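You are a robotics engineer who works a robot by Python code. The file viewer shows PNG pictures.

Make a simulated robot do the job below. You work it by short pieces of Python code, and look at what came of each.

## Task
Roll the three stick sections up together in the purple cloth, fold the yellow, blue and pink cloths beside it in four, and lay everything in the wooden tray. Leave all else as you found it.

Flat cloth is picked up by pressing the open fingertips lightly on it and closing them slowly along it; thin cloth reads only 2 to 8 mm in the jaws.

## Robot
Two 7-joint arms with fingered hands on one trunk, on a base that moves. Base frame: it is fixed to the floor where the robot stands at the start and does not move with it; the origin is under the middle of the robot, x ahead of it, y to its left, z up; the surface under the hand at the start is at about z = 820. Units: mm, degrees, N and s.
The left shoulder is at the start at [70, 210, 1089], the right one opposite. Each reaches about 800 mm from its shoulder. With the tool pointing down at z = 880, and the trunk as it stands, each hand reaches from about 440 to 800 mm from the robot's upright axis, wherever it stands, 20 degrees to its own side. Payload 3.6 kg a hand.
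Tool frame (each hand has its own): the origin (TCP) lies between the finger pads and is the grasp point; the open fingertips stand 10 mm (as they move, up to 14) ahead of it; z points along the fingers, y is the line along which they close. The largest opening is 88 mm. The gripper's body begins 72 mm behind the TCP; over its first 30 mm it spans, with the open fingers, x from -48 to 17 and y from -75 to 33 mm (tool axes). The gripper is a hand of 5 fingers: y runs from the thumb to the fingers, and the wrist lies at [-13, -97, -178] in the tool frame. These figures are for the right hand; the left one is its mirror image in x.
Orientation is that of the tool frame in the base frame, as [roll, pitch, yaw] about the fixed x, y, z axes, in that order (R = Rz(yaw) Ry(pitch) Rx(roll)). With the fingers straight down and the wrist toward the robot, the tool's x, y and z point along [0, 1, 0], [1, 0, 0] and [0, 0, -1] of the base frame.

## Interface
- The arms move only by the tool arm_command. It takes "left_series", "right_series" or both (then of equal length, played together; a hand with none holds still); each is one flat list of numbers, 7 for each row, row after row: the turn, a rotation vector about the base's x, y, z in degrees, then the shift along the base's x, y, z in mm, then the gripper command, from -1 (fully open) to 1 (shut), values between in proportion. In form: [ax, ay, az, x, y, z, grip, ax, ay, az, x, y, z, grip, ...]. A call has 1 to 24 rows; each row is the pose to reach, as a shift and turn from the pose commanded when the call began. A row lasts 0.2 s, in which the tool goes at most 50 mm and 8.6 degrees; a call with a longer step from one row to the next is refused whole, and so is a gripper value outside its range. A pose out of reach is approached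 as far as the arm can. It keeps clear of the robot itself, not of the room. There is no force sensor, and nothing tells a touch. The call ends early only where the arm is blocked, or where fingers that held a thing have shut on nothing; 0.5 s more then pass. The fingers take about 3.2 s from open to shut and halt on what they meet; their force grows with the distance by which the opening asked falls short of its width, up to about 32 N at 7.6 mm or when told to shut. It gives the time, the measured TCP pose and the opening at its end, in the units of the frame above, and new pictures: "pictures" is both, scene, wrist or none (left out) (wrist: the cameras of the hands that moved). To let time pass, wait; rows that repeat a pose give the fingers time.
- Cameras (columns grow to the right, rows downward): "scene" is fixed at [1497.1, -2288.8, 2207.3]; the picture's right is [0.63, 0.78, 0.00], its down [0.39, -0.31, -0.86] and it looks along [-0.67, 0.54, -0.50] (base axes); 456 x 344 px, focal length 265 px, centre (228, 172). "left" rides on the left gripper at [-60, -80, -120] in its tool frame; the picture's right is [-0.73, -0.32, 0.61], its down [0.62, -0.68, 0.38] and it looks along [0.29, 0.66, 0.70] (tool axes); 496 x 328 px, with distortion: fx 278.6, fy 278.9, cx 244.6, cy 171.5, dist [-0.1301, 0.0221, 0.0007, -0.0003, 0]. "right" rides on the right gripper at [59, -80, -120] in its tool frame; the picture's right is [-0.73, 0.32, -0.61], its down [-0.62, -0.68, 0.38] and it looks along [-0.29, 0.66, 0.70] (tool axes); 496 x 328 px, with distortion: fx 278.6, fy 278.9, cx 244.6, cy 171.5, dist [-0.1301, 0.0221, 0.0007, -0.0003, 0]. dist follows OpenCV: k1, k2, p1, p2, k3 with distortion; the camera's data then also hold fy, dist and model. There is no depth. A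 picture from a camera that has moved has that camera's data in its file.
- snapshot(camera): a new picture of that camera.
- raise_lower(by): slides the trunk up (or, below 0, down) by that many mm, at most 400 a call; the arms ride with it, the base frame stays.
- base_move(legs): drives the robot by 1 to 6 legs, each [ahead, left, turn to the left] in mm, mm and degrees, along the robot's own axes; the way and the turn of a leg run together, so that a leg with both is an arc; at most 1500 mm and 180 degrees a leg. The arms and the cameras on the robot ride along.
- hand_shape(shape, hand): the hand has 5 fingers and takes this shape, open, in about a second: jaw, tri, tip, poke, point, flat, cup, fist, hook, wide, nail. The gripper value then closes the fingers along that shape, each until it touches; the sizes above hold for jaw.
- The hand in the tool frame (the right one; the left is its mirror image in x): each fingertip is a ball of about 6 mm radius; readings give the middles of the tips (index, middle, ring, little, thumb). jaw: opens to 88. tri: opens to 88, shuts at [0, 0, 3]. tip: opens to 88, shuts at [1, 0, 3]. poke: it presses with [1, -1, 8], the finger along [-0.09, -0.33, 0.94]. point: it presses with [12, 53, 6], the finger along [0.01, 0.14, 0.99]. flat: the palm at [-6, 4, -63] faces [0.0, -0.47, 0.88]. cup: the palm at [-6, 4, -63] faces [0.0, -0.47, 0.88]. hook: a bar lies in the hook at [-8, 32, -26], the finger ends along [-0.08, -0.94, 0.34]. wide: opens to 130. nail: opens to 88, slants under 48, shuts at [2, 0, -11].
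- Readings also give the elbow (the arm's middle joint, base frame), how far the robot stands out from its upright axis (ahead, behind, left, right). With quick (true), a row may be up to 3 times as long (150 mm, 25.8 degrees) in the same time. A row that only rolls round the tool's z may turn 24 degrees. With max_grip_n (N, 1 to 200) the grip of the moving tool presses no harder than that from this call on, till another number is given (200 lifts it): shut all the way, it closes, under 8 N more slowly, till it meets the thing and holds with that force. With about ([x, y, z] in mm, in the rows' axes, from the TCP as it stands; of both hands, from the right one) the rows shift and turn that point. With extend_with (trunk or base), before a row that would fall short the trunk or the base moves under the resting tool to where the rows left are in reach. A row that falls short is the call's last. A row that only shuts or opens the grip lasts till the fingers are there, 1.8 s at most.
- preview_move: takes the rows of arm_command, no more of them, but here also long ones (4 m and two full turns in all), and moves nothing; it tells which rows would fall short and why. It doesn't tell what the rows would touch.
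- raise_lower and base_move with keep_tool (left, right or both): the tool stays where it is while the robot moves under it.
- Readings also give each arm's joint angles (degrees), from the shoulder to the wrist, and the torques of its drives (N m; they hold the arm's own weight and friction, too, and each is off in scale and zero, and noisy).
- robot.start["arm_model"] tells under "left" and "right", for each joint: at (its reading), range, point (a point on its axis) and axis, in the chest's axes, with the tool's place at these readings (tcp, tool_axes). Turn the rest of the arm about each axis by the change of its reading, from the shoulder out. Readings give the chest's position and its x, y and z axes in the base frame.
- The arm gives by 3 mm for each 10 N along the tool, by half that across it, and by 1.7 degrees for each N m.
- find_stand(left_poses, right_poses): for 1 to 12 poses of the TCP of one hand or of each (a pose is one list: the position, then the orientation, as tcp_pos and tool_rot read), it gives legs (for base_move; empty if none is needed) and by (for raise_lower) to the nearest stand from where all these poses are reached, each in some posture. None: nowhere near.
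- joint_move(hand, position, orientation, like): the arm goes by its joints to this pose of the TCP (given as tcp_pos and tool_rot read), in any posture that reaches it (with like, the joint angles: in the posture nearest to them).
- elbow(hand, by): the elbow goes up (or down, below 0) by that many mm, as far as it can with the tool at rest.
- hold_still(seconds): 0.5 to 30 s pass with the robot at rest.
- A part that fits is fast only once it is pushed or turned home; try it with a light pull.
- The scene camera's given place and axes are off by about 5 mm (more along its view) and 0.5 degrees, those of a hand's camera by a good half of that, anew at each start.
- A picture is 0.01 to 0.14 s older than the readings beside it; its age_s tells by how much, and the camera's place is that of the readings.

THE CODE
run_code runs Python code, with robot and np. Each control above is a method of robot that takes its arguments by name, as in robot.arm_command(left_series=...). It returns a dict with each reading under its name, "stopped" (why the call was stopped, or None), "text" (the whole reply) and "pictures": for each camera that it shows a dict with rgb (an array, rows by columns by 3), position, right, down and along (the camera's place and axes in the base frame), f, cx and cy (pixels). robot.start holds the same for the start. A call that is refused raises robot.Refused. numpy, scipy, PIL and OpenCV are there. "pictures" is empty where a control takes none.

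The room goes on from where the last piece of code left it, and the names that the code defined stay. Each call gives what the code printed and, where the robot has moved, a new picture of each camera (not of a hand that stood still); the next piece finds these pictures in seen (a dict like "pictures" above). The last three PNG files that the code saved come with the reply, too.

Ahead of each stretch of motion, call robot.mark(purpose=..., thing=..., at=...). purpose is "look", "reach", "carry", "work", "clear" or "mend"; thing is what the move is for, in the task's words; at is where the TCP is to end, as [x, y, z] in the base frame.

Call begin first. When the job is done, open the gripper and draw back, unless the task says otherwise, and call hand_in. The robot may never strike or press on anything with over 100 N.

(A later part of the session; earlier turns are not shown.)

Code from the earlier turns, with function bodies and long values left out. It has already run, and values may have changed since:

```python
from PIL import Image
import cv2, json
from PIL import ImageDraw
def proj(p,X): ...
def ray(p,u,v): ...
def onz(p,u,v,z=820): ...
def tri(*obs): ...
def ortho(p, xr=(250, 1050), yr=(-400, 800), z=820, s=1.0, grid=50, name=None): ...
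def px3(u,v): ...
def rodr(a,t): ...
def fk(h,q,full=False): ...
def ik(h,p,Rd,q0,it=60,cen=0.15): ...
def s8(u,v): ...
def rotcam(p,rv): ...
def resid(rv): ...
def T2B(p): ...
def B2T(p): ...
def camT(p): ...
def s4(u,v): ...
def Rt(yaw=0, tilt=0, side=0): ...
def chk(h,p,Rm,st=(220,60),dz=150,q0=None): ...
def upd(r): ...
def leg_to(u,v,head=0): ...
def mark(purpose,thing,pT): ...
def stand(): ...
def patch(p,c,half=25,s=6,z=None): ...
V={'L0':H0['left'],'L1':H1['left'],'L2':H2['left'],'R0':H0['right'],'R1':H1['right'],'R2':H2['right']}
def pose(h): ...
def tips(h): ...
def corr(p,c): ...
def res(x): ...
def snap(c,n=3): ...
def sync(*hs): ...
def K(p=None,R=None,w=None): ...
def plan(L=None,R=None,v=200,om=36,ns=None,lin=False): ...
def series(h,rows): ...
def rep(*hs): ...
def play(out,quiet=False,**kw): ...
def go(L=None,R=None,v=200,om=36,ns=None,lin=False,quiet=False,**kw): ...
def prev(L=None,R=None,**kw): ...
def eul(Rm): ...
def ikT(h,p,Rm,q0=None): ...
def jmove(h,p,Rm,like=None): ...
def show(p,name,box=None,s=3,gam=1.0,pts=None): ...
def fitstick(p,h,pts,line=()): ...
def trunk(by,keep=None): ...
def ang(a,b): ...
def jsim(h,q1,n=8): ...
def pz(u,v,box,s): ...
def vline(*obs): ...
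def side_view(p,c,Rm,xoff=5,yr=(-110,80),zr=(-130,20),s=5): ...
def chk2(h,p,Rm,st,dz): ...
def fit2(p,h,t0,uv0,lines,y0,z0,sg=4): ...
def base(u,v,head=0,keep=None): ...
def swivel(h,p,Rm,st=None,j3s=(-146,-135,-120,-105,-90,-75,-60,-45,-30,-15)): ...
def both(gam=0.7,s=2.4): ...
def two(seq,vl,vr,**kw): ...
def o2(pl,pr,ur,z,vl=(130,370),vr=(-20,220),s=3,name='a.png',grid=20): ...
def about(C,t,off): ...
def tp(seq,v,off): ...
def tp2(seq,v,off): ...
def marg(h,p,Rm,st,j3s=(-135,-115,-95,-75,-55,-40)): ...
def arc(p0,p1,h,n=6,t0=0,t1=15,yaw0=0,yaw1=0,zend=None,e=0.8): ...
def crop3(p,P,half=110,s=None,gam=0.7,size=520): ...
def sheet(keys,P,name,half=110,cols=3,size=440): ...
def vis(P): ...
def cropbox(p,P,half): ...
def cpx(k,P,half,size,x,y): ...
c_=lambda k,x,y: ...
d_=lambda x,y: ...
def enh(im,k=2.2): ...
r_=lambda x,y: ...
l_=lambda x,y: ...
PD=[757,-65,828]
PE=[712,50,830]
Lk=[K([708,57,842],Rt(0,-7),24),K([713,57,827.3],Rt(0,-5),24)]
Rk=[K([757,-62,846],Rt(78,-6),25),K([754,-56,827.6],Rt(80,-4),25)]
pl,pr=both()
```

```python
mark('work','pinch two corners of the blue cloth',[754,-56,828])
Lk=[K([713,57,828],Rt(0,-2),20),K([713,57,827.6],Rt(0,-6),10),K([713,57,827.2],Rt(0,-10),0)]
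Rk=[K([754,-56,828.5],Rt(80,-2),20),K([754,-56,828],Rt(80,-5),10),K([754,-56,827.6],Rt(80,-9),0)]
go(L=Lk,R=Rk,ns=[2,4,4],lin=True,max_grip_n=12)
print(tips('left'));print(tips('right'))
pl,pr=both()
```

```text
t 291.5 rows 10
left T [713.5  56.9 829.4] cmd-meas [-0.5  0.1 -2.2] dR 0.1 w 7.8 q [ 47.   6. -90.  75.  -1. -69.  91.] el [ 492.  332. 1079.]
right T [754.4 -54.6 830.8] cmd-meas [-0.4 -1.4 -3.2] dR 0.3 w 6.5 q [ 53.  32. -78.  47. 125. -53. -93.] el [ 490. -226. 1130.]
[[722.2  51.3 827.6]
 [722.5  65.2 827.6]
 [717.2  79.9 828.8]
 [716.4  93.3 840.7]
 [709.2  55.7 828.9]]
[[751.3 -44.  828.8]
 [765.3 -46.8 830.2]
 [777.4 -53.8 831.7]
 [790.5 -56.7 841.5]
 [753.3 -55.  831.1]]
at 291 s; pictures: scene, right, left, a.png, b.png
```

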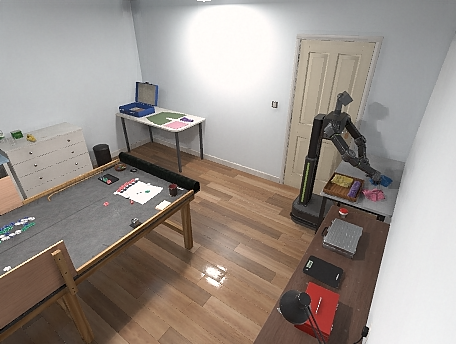

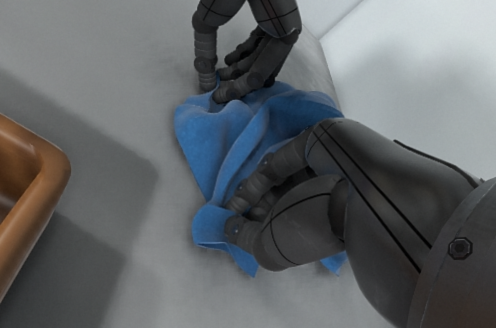

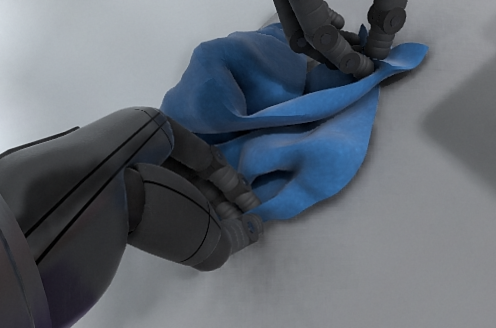

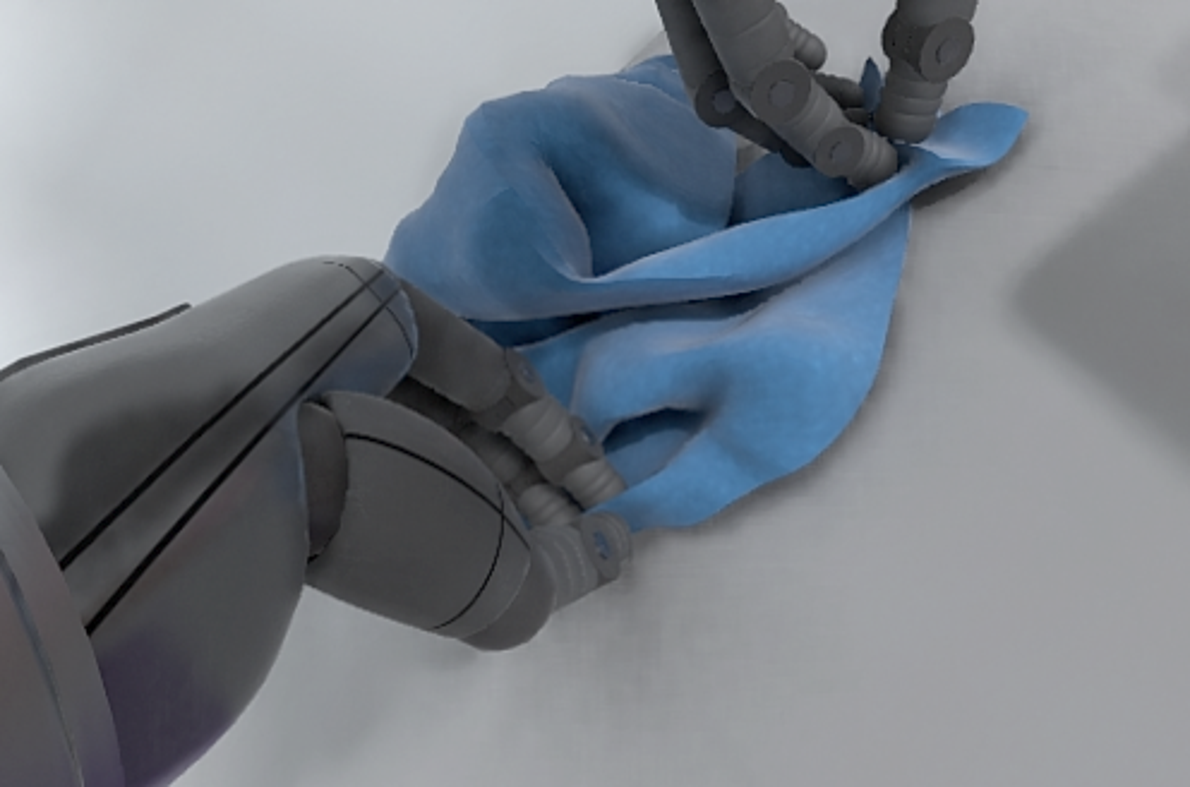

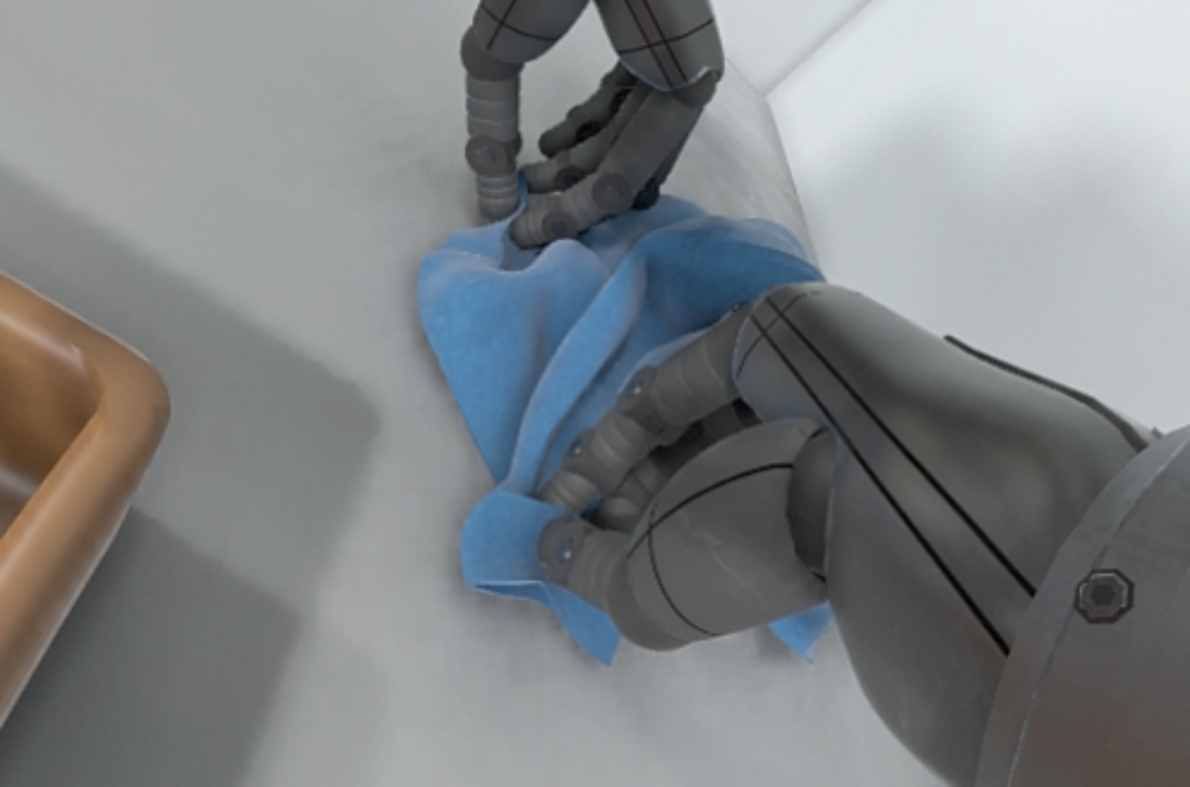

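```python
Lk=[K([716,72,865],Rt(-4,-11)),K([730,135,925],Rt(-12,-16))]
Rk=[K([752,-56,865],Rt(76,-10)),K([742,-55,925],Rt(62,-14))]
prev(L=Lk,R=Rk,v=100)
mark('work','spread the blue cloth by two corners',[742,-55,925])
go(L=Lk,R=Rk,v=100)
pl,pr=both();V['L43'],V['R43']=pl,pr
```

```text
8 rows: every row is in reach
t 293.7 rows 8
left T [730.8 135.1 924.4] cmd-meas [-0.8 -0.1  0.6] dR 0.2 w 6.5 q [ 56.  28. -90. 102.   3. -65.  82.] el [ 503.  450. 1131.]
right T [742.  -54.7 925.6] cmd-meas [ 0.  -0.3 -0.6] dR 0.3 w 3.8 q [ 59.  52. -84.  85. 117. -30. -58.] el [ 448. -313. 1183.]
at 294 s; pictures: scene, right, left, a.png, b.png
```

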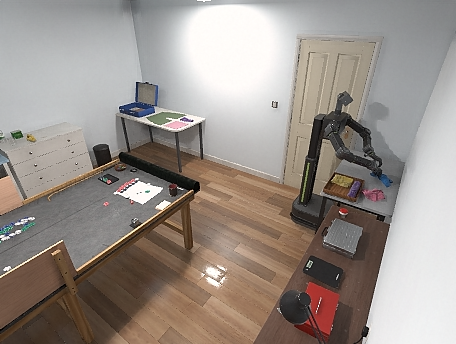

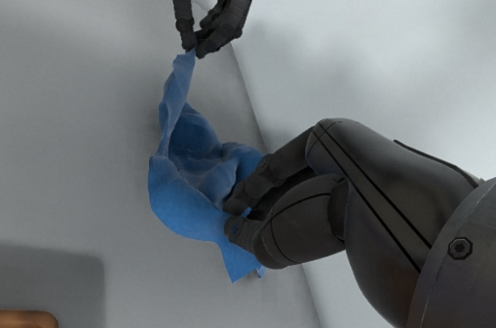

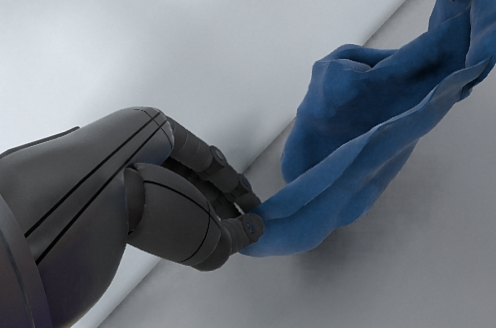

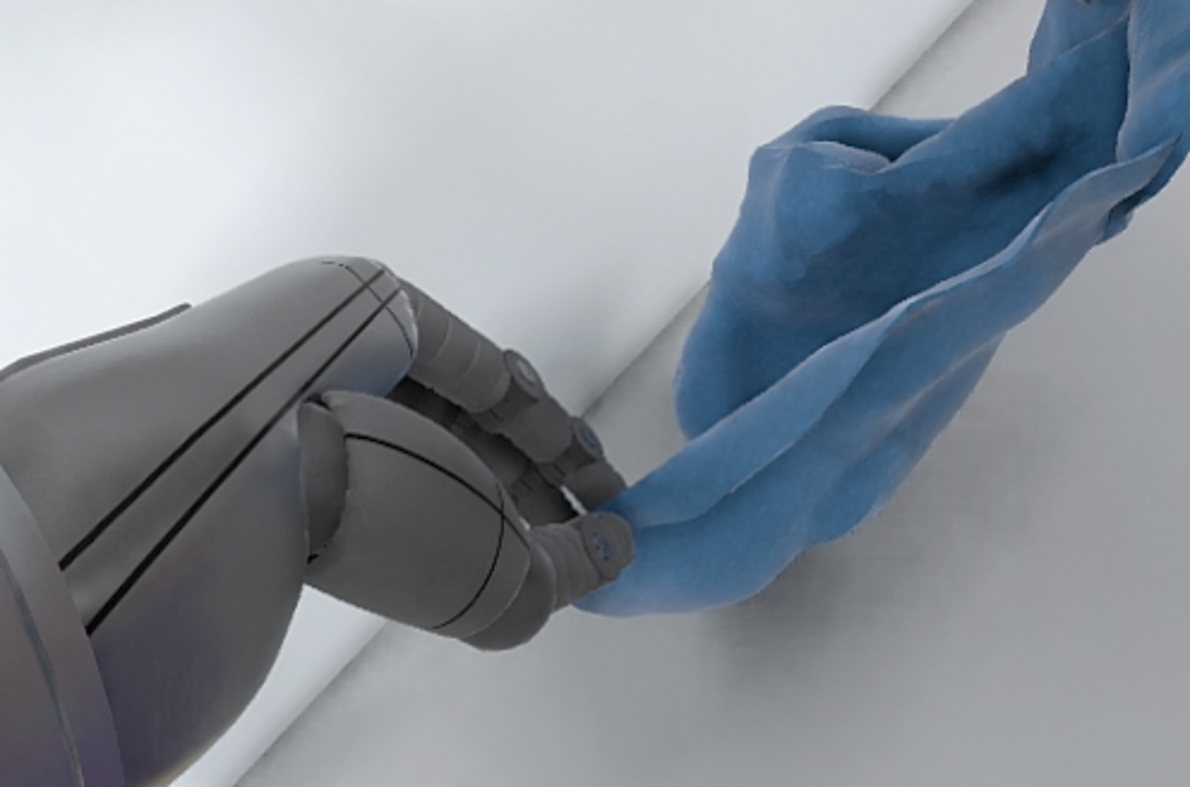

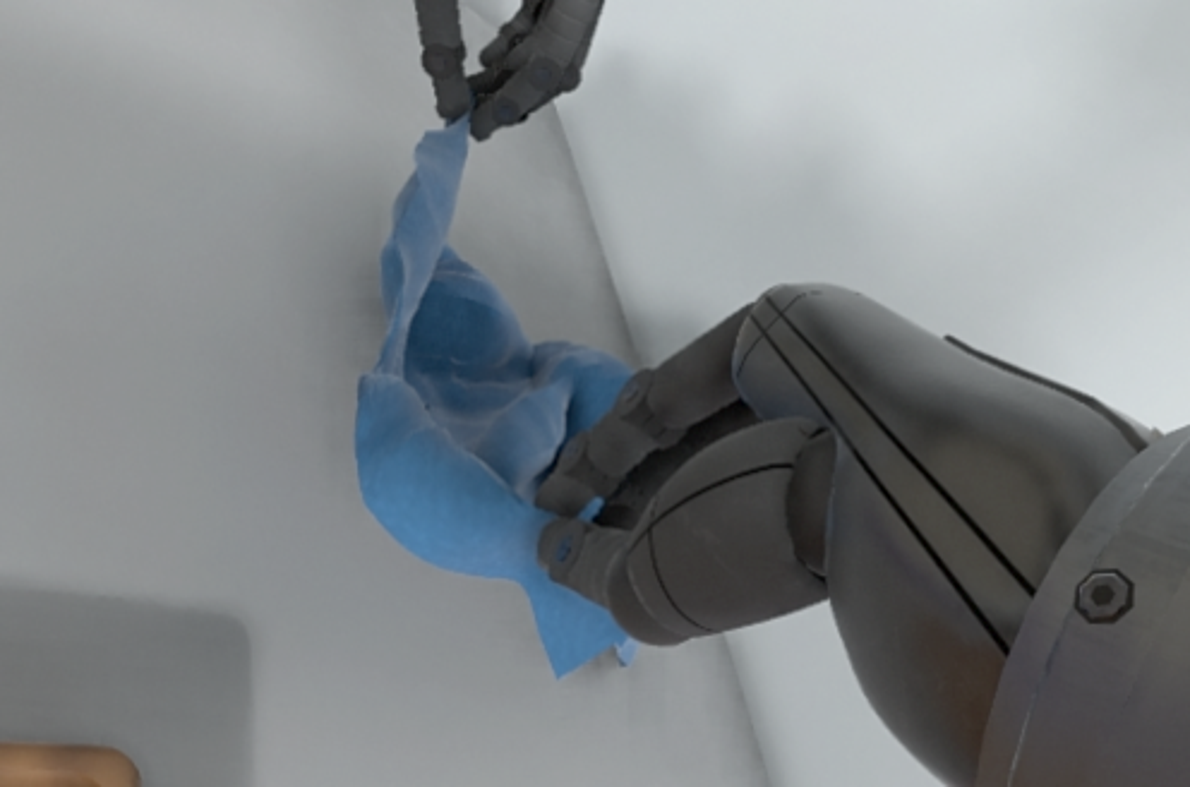

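```python
Lk=[K([745,165,990],Rt(-18,-20)),K([760,190,1060],Rt(-24,-26))]
Rk=[K([748,-38,990],Rt(56,-16)),K([760,-20,1060],Rt(50,-20))]
prev(L=Lk,R=Rk,v=100)
mark('work','spread the blue cloth by two corners',[760,-20,1060])
go(L=Lk,R=Rk,v=100)
pl,pr=both();V['L44'],V['R44']=pl,pr
ps=snap('scene',8);show(ps,'c.png',box=(350,130,410,200),s=12,gam=0.8)
```

```text
8 rows: every row is in reach
t 296.0 rows 8
left T [ 760.7  191.1 1059. ] cmd-meas [-0.7 -1.1  1. ] dR 0.4 w 6.5 q [ 68.  46. -86. 116.  14. -50.  71.] el [ 486.  533. 1206.]
right T [ 760.3  -19.1 1060.9] cmd-meas [-0.3 -0.9 -0.9] dR 0.3 w 3.8 q [ 80.  57. -95. 103.  89. -22.  -9.] el [ 453. -331. 1257.]
at 297 s; pictures: scene, right, left, a.png, b.png, c.png
```

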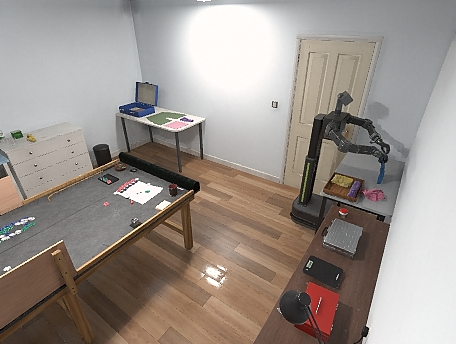

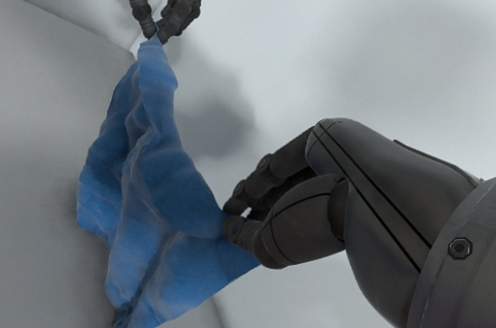

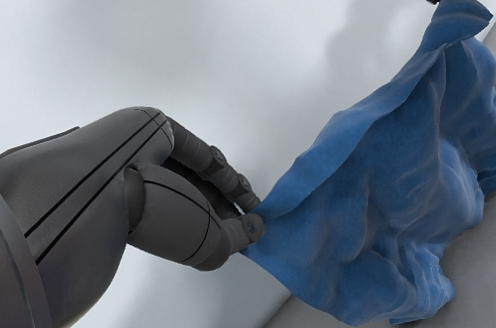

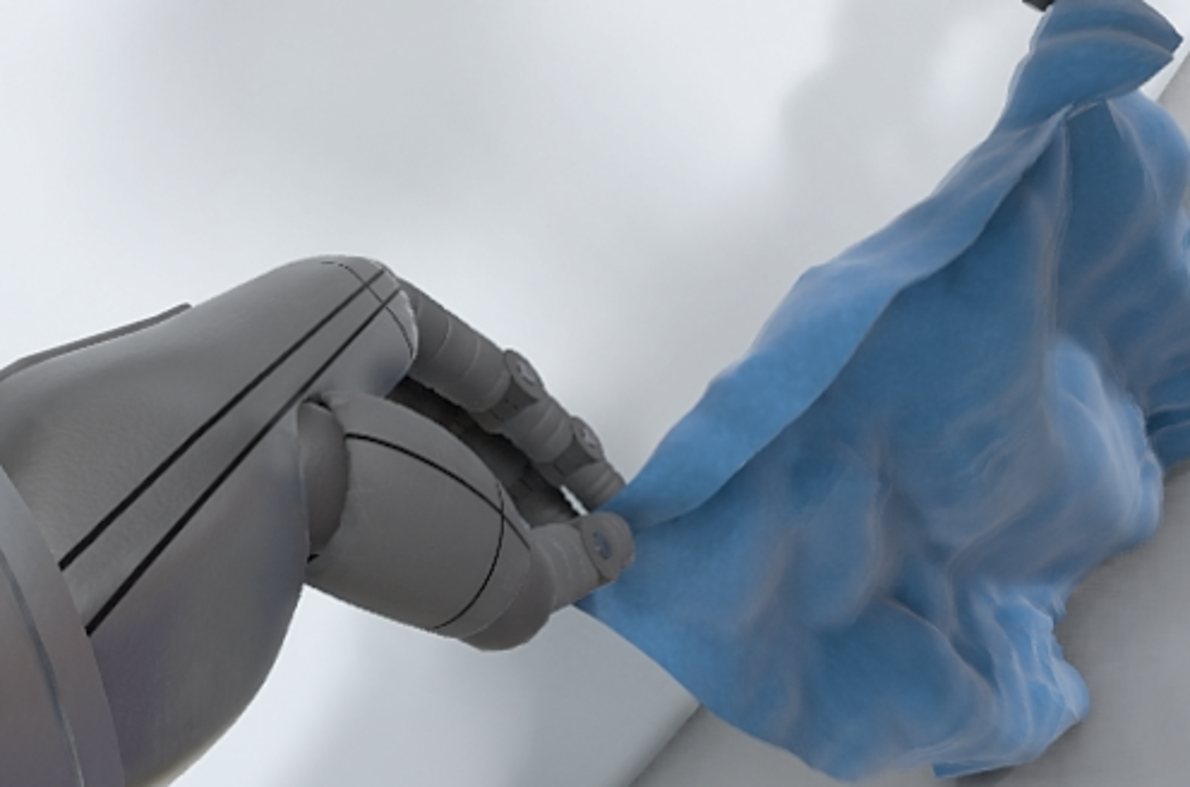

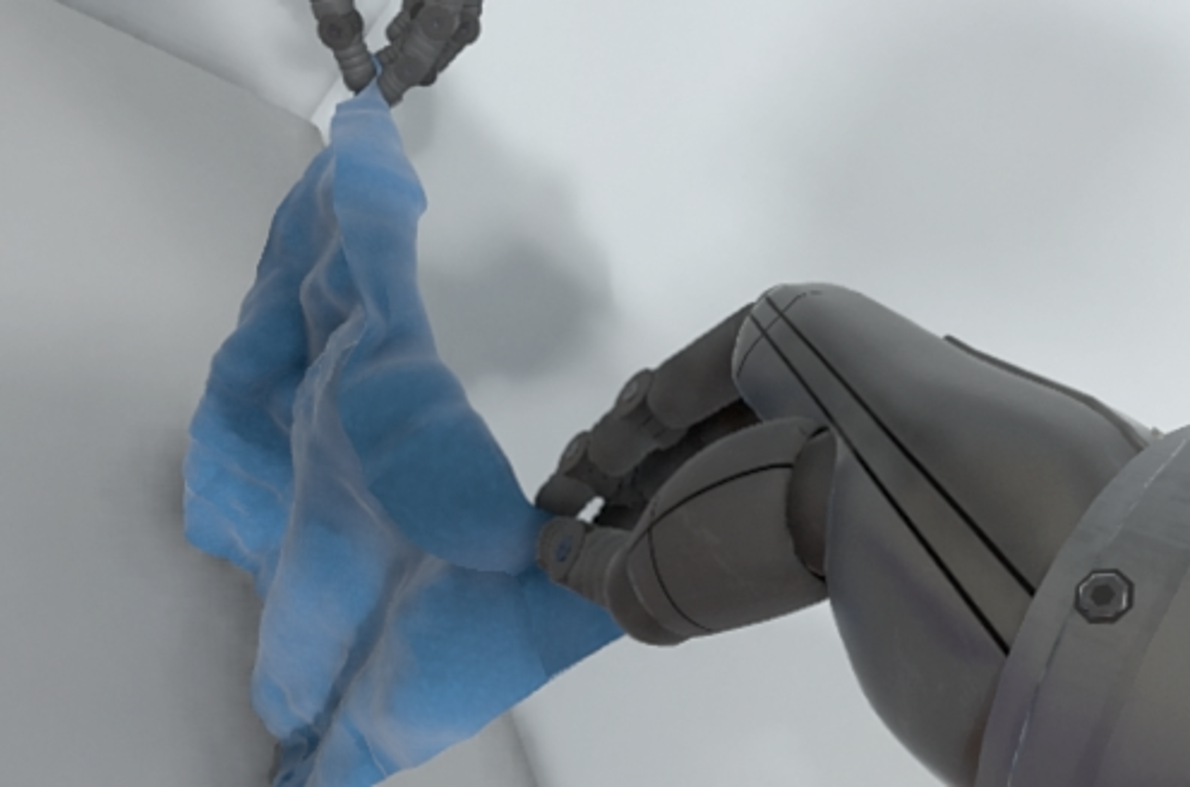

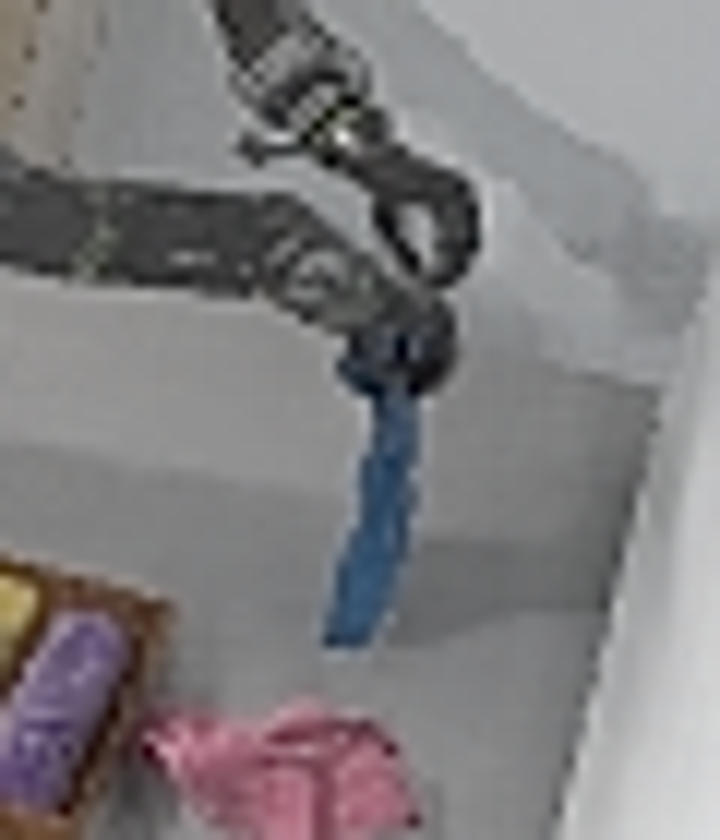

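```python
Lk=[K([775,218,1108],Rt(-34,-24))]
Rk=[K([775,0,1108],Rt(28,-24))]
prev(L=Lk,R=Rk,v=100);print(marg('left',Lk[0]['p'],Lk[0]['R'],stand()),marg('right',Rk[0]['p'],Rk[0]['R'],stand()))
mark('work','spread the blue cloth by two corners',[775,0,1108])
go(L=Lk,R=Rk,v=80,om=26)
pl,pr=both();V['L45'],V['R45']=pl,pr
ps=snap('scene',8);show(ps,'c.png',box=(350,130,410,200),s=12,gam=0.8)
```

```text
4 rows: every row is in reach
12/32/33/33/33/26 12/31/31/31/31/24
t 299.2 rows 5
left T [ 775.3  217.7 1107.2] cmd-meas [-0.3  0.3  0.8] dR 0.3 w 6.5 q [ 81.  52. -90. 112.  39. -35.  51.] el [ 477.  556. 1258.]
right T [ 774.9    1.3 1107.8] cmd-meas [ 0.1 -1.3  0.2] dR 0.2 w 3.8 q [ 73.  54. -81. 114.  36. -41.  52.] el [ 461. -320. 1237.]
at 300 s; pictures: scene, right, left, a.png, b.png, c.png
```

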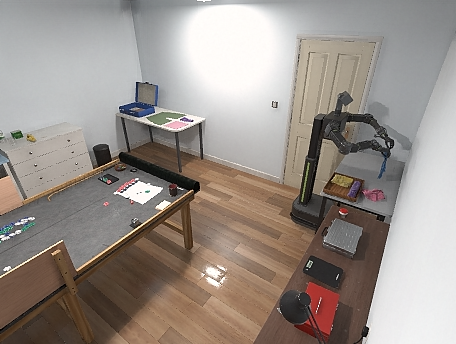

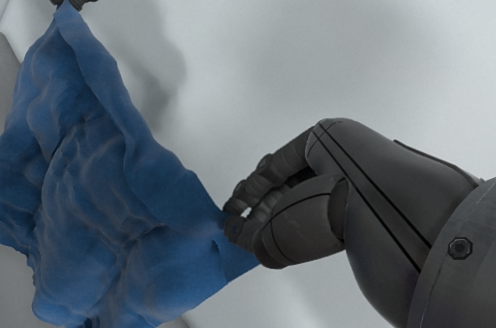

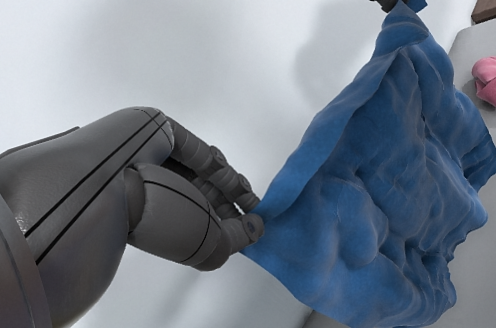

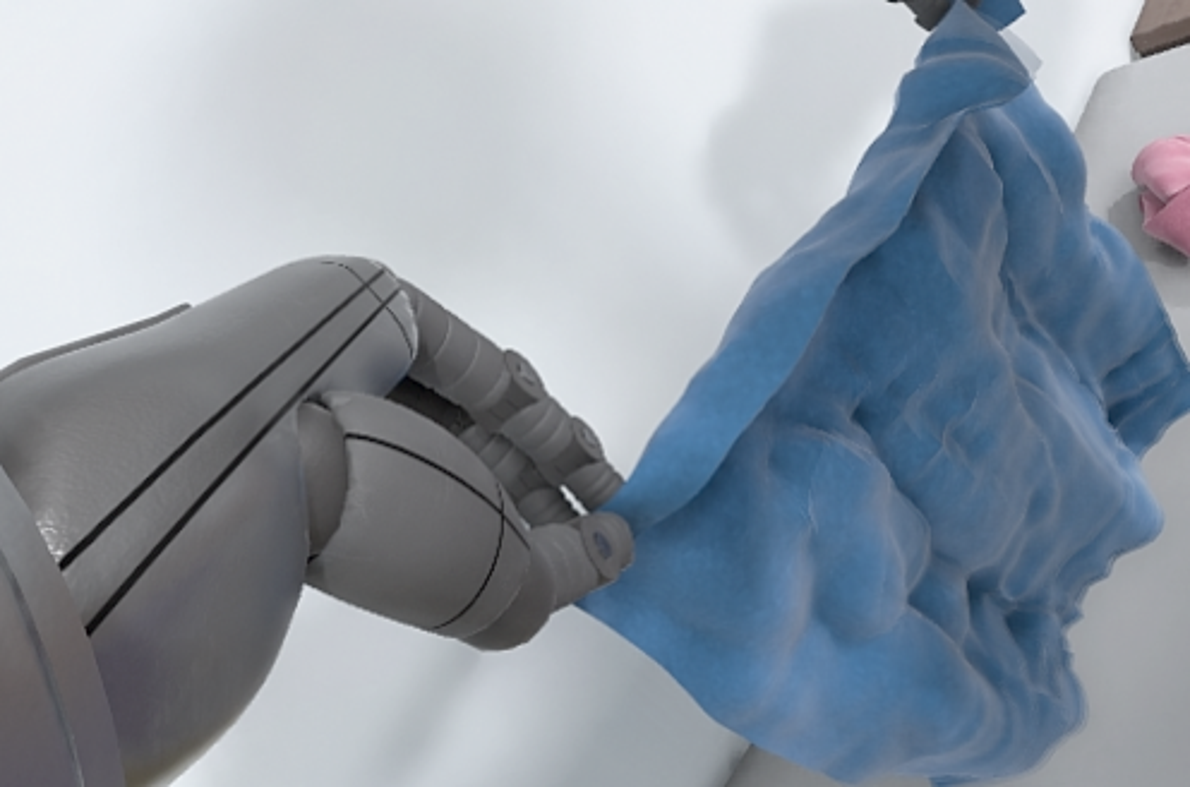

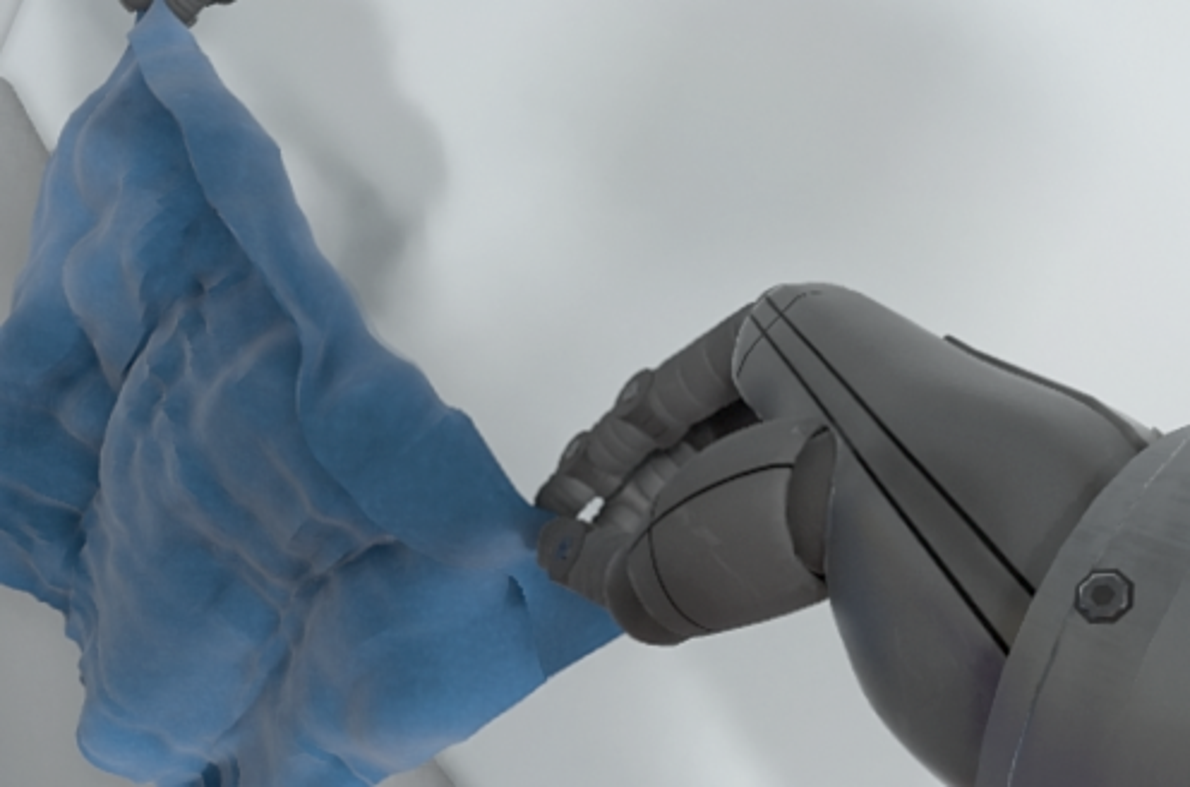

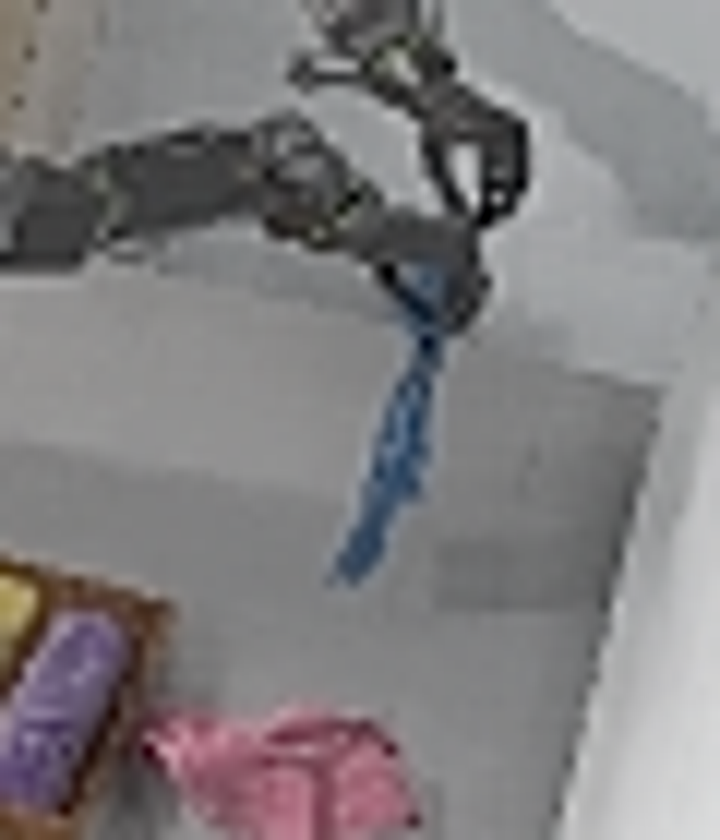

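```python
def front(p,u,vr,zr,s=2,grid=20):
    vs=np.arange(vr[1],vr[0],-1/s);zs=np.arange(zr[1],zr[0],-1/s);Y,Z=np.meshgrid(vs,zs)
    uv=proj(p,np.stack([np.full_like(Y,u),Y,Z],-1)).astype(np.float32)
    o=cv2.remap(np.ascontiguousarray(p['rgb']),uv[...,0],uv[...,1],cv2.INTER_CUBIC);im=Image.fromarray((255*(o/255.)**0.7).astype(np.uint8));d=ImageDraw.Draw(im,'RGBA')
    for z in range(int(np.ceil(zr[0]/grid))*grid,zr[1]+1,grid): r=(zr[1]-z)*s;d.line([(0,r),(im.width,r)],fill=(255,255,255,50));d.text((2,r-11),str(z),fill=(255,255,0,255))
    for v in range(int(np.ceil(vr[0]/grid))*grid,vr[1]+1,grid): c=(vr[1]-v)*s;d.line([(c,0),(c,im.height)],fill=(255,255,255,50));d.text((c+2,2),str(v),fill=(255,255,0,255))
    return np.array(im)
pl,pr=snap('left',5),snap('right',5);V['L45'],V['R45']=pl,pr
Image.fromarray(np.hstack([front(pl,775,(-70,270),(800,1140)),front(pr,775,(-70,270),(800,1140))])).save('a.png')
show(pl,'b.png',box=(340,0,496,130),s=6,gam=0.6)
```

```text
at 300 s; pictures: a.png, b.png
```

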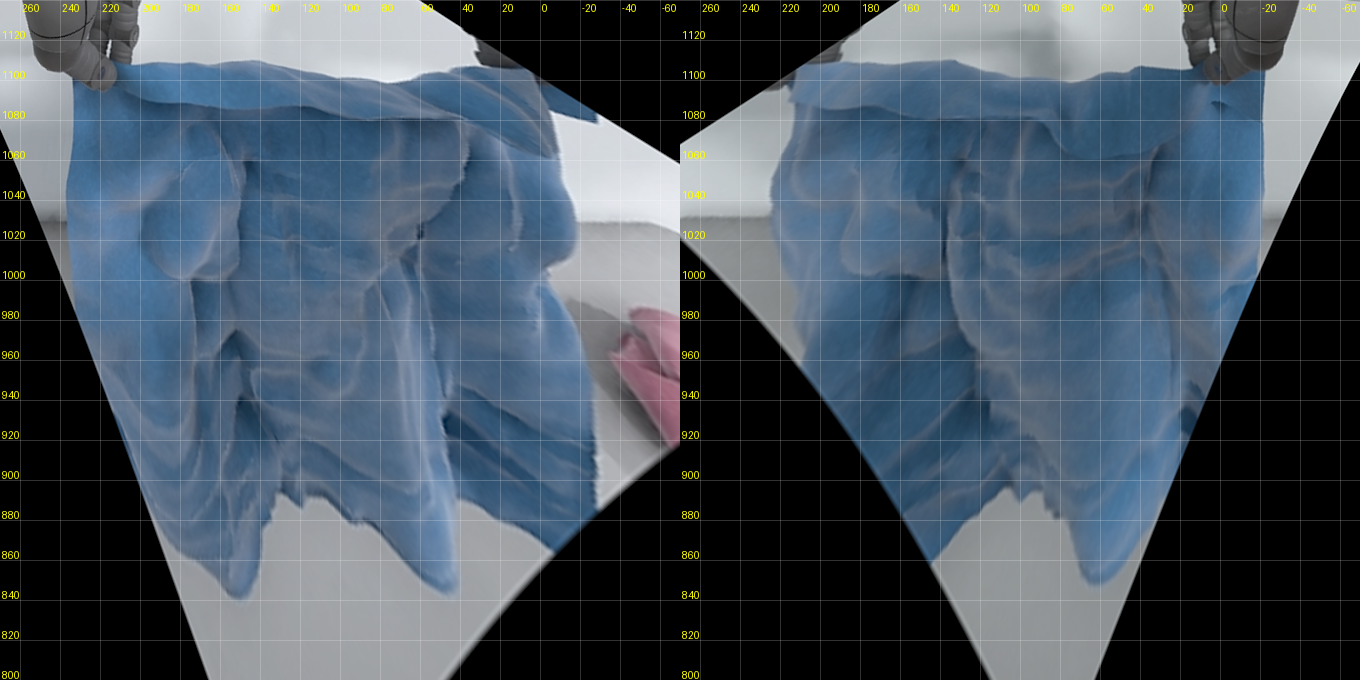

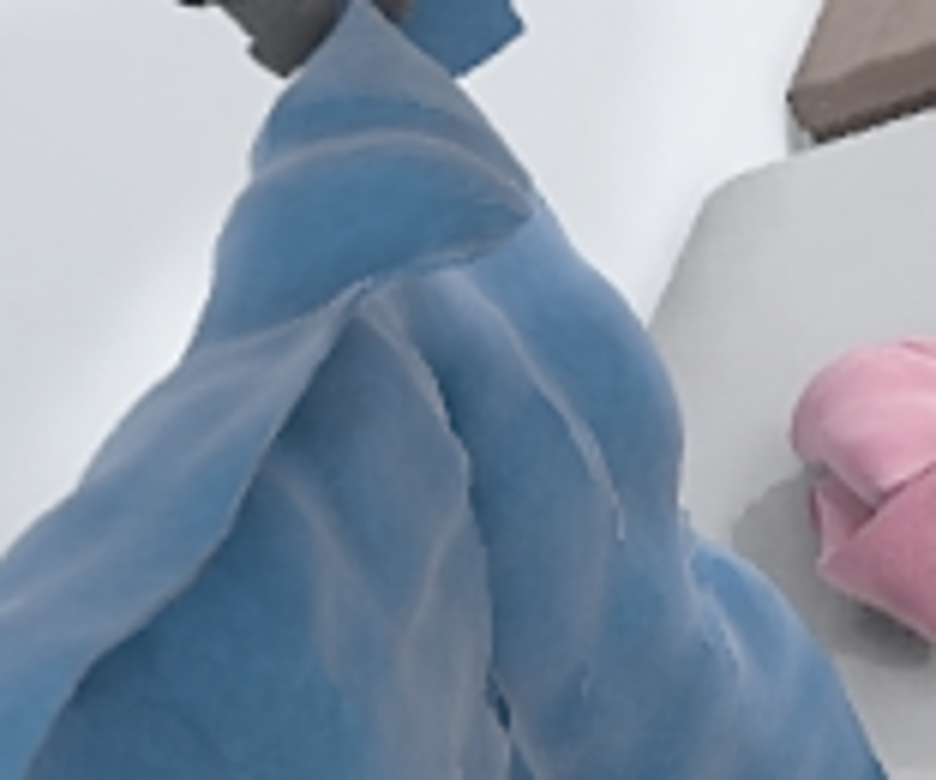

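```python
seq=[(812,1092,-26,28),(818,1066,-25,26),(770,1030,-22,24),(705,978,-18,22),(650,930,-14,20),(612,892,-10,18)]
Lk=[K([u,224,z],Rt(-y,t)) for u,z,t,y in seq];Rk=[K([u,6,z],Rt(y,t)) for u,z,t,y in seq]
prev(L=Lk,R=Rk,v=130)
for a,b in zip(Lk,Rk): print(marg('left',a['p'],a['R'],stand()),marg('right',b['p'],b['R'],stand()))
for u,z,t,y in [(660,935,0,16),(720,915,10,10),(770,845,16,4)]:
    print(marg('left',[u,224,z],Rt(-y,t),stand()),marg('right',[u,6,z],Rt(y,t),stand()))
```

```text
17 rows: every row is in reach
12/32/40/40/35/29 12/32/40/40/36/30
12/32/43/42/36/30 12/32/43/43/37/31
12/32/34/34/31/26 12/32/34/34/32/27
12/25/25/25/25/23 12/25/25/25/25/25
12/21/21/21/21/21 12/21/21/21/21/21
12/20/21/21/21/21 12/21/21/21/21/21
12/24/18/13/7/3 12/25/20/14/9/4
12/30/20/12/4/-2 12/30/21/12/5/-1
12/32/27/19/13/9 12/32/28/20/13/9
at 300 s; pictures: scene
```

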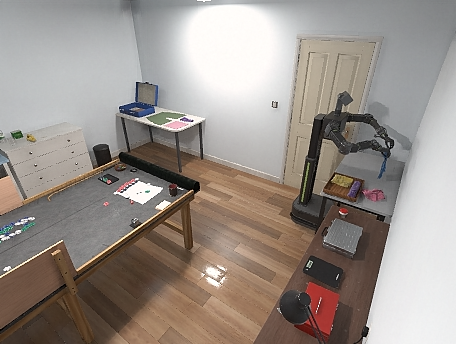

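```python
seq=[(822,1096,-26,28),(832,1068,-25,26),(782,1040,-22,24),(712,990,-18,22),(652,938,-14,20),(610,893,-10,18)]
Lk=[K([u,224,z],Rt(-y,t)) for u,z,t,y in seq];Rk=[K([u,6,z],Rt(y,t)) for u,z,t,y in seq]
mark('work','lay the blue cloth flat on the table',[610,6,893])
go(L=Lk,R=Rk,v=120)
pl,pr=both();V['L46'],V['R46']=pl,pr
o2(pl,pr,(600,860),823,vl=(20,280),vr=(-50,210),name='c.png',s=2.5)
```

```text
t 305.4 rows 19
left T [609.7 224.2 892.2] cmd-meas [ 0.3 -0.2  0.8] dR 0.3 w 3.2 q [ 46.  50. -94. 124.  -4. -61.  81.] el [ 426.  548. 1137.]
right T [609.9   7.1 894. ] cmd-meas [ 0.1 -1.1 -1. ] dR 0.1 w 3.8 q [ 41.  52. -87. 124.  -2. -59.  76.] el [ 405. -313. 1131.]
at 305 s; pictures: scene, right, left, a.png, b.png, c.png
```

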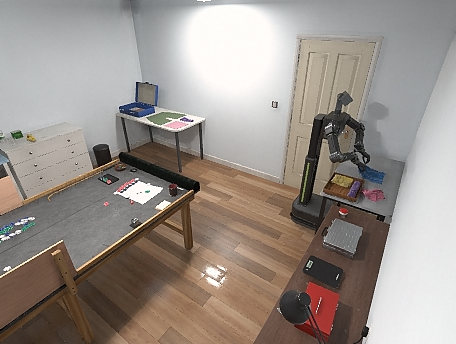

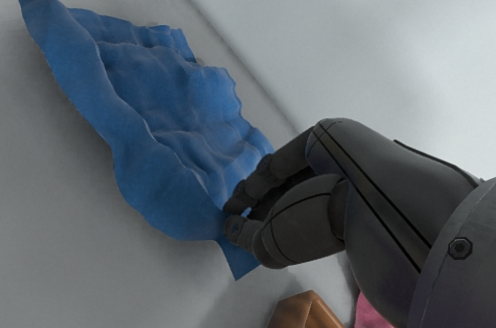

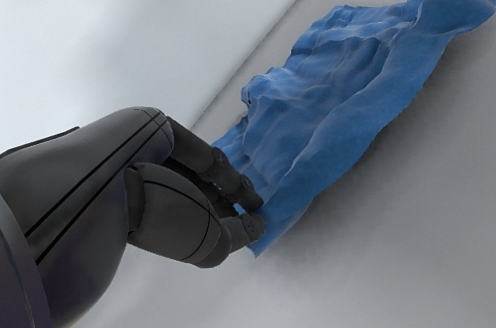

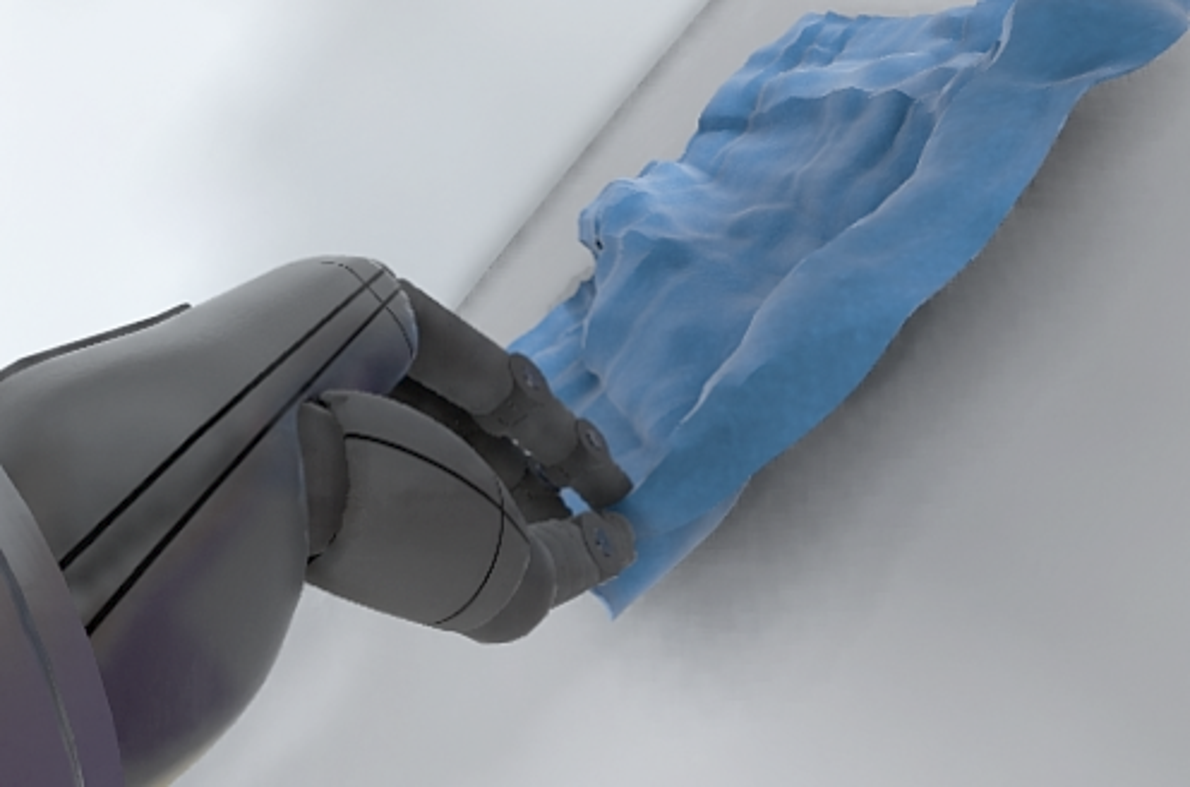

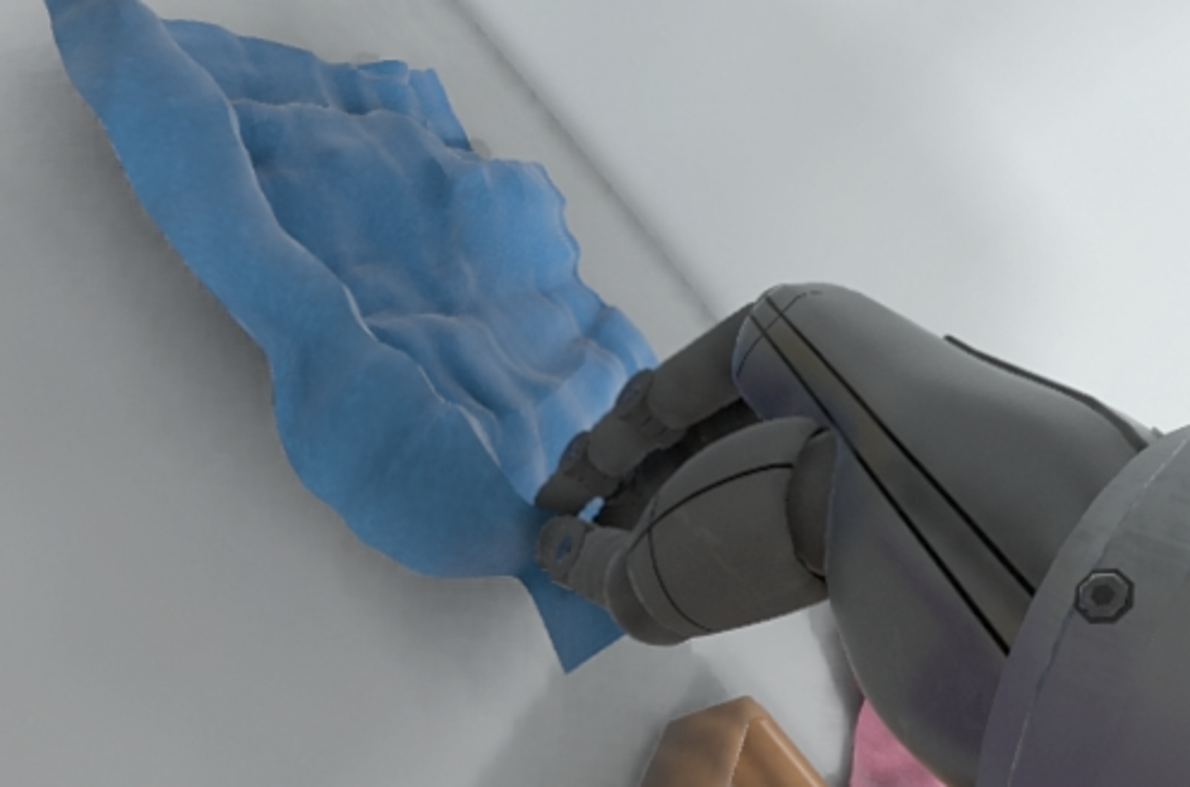

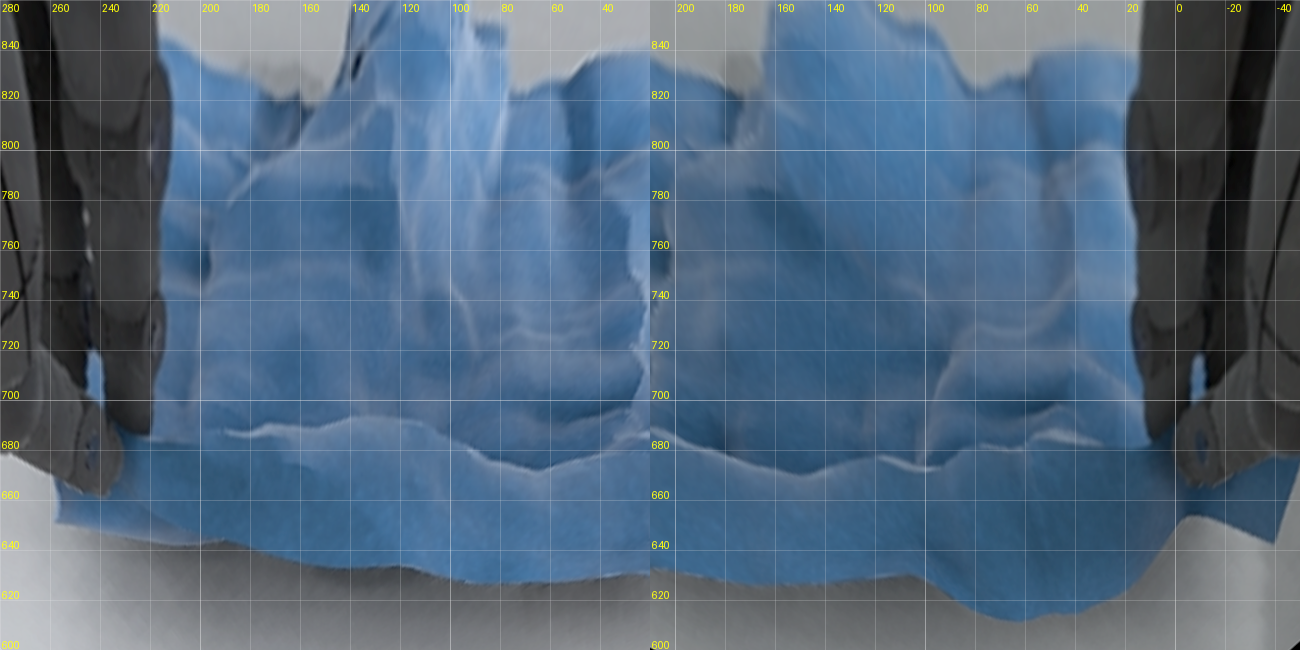

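```python
seq=[(650,914,-3,16),(700,922,6,12),(735,914,11,9)]
Lk=[K([u,222,z],Rt(-y,t)) for u,z,t,y in seq];Rk=[K([u,8,z],Rt(y,t)) for u,z,t,y in seq]
prev(L=Lk,R=Rk,v=120)
mark('work','fold the blue cloth in half',[735,8,914])
go(L=Lk,R=Rk,v=110)
pl,pr=both();V['L47'],V['R47']=pl,pr
o2(pl,pr,(660,900),823,vl=(60,300),vr=(-70,170),name='c.png',s=2.7)
```

```text
7 rows: every row is in reach
t 307.5 rows 8
left T [734.9 221.8 913.5] cmd-meas [0.1 0.2 0.5] dR 0.3 w 3.2 q [ 64.  34. -88.  94.  44. -64.  60.] el [ 511.  480. 1174.]
right T [734.8   9.3 915.1] cmd-meas [ 0.2 -1.3 -1.1] dR 0.2 w 3.8 q [ 60.  35. -82.  94.  44. -66.  55.] el [ 500. -242. 1161.]
at 308 s; pictures: scene, right, left, a.png, b.png, c.png
```

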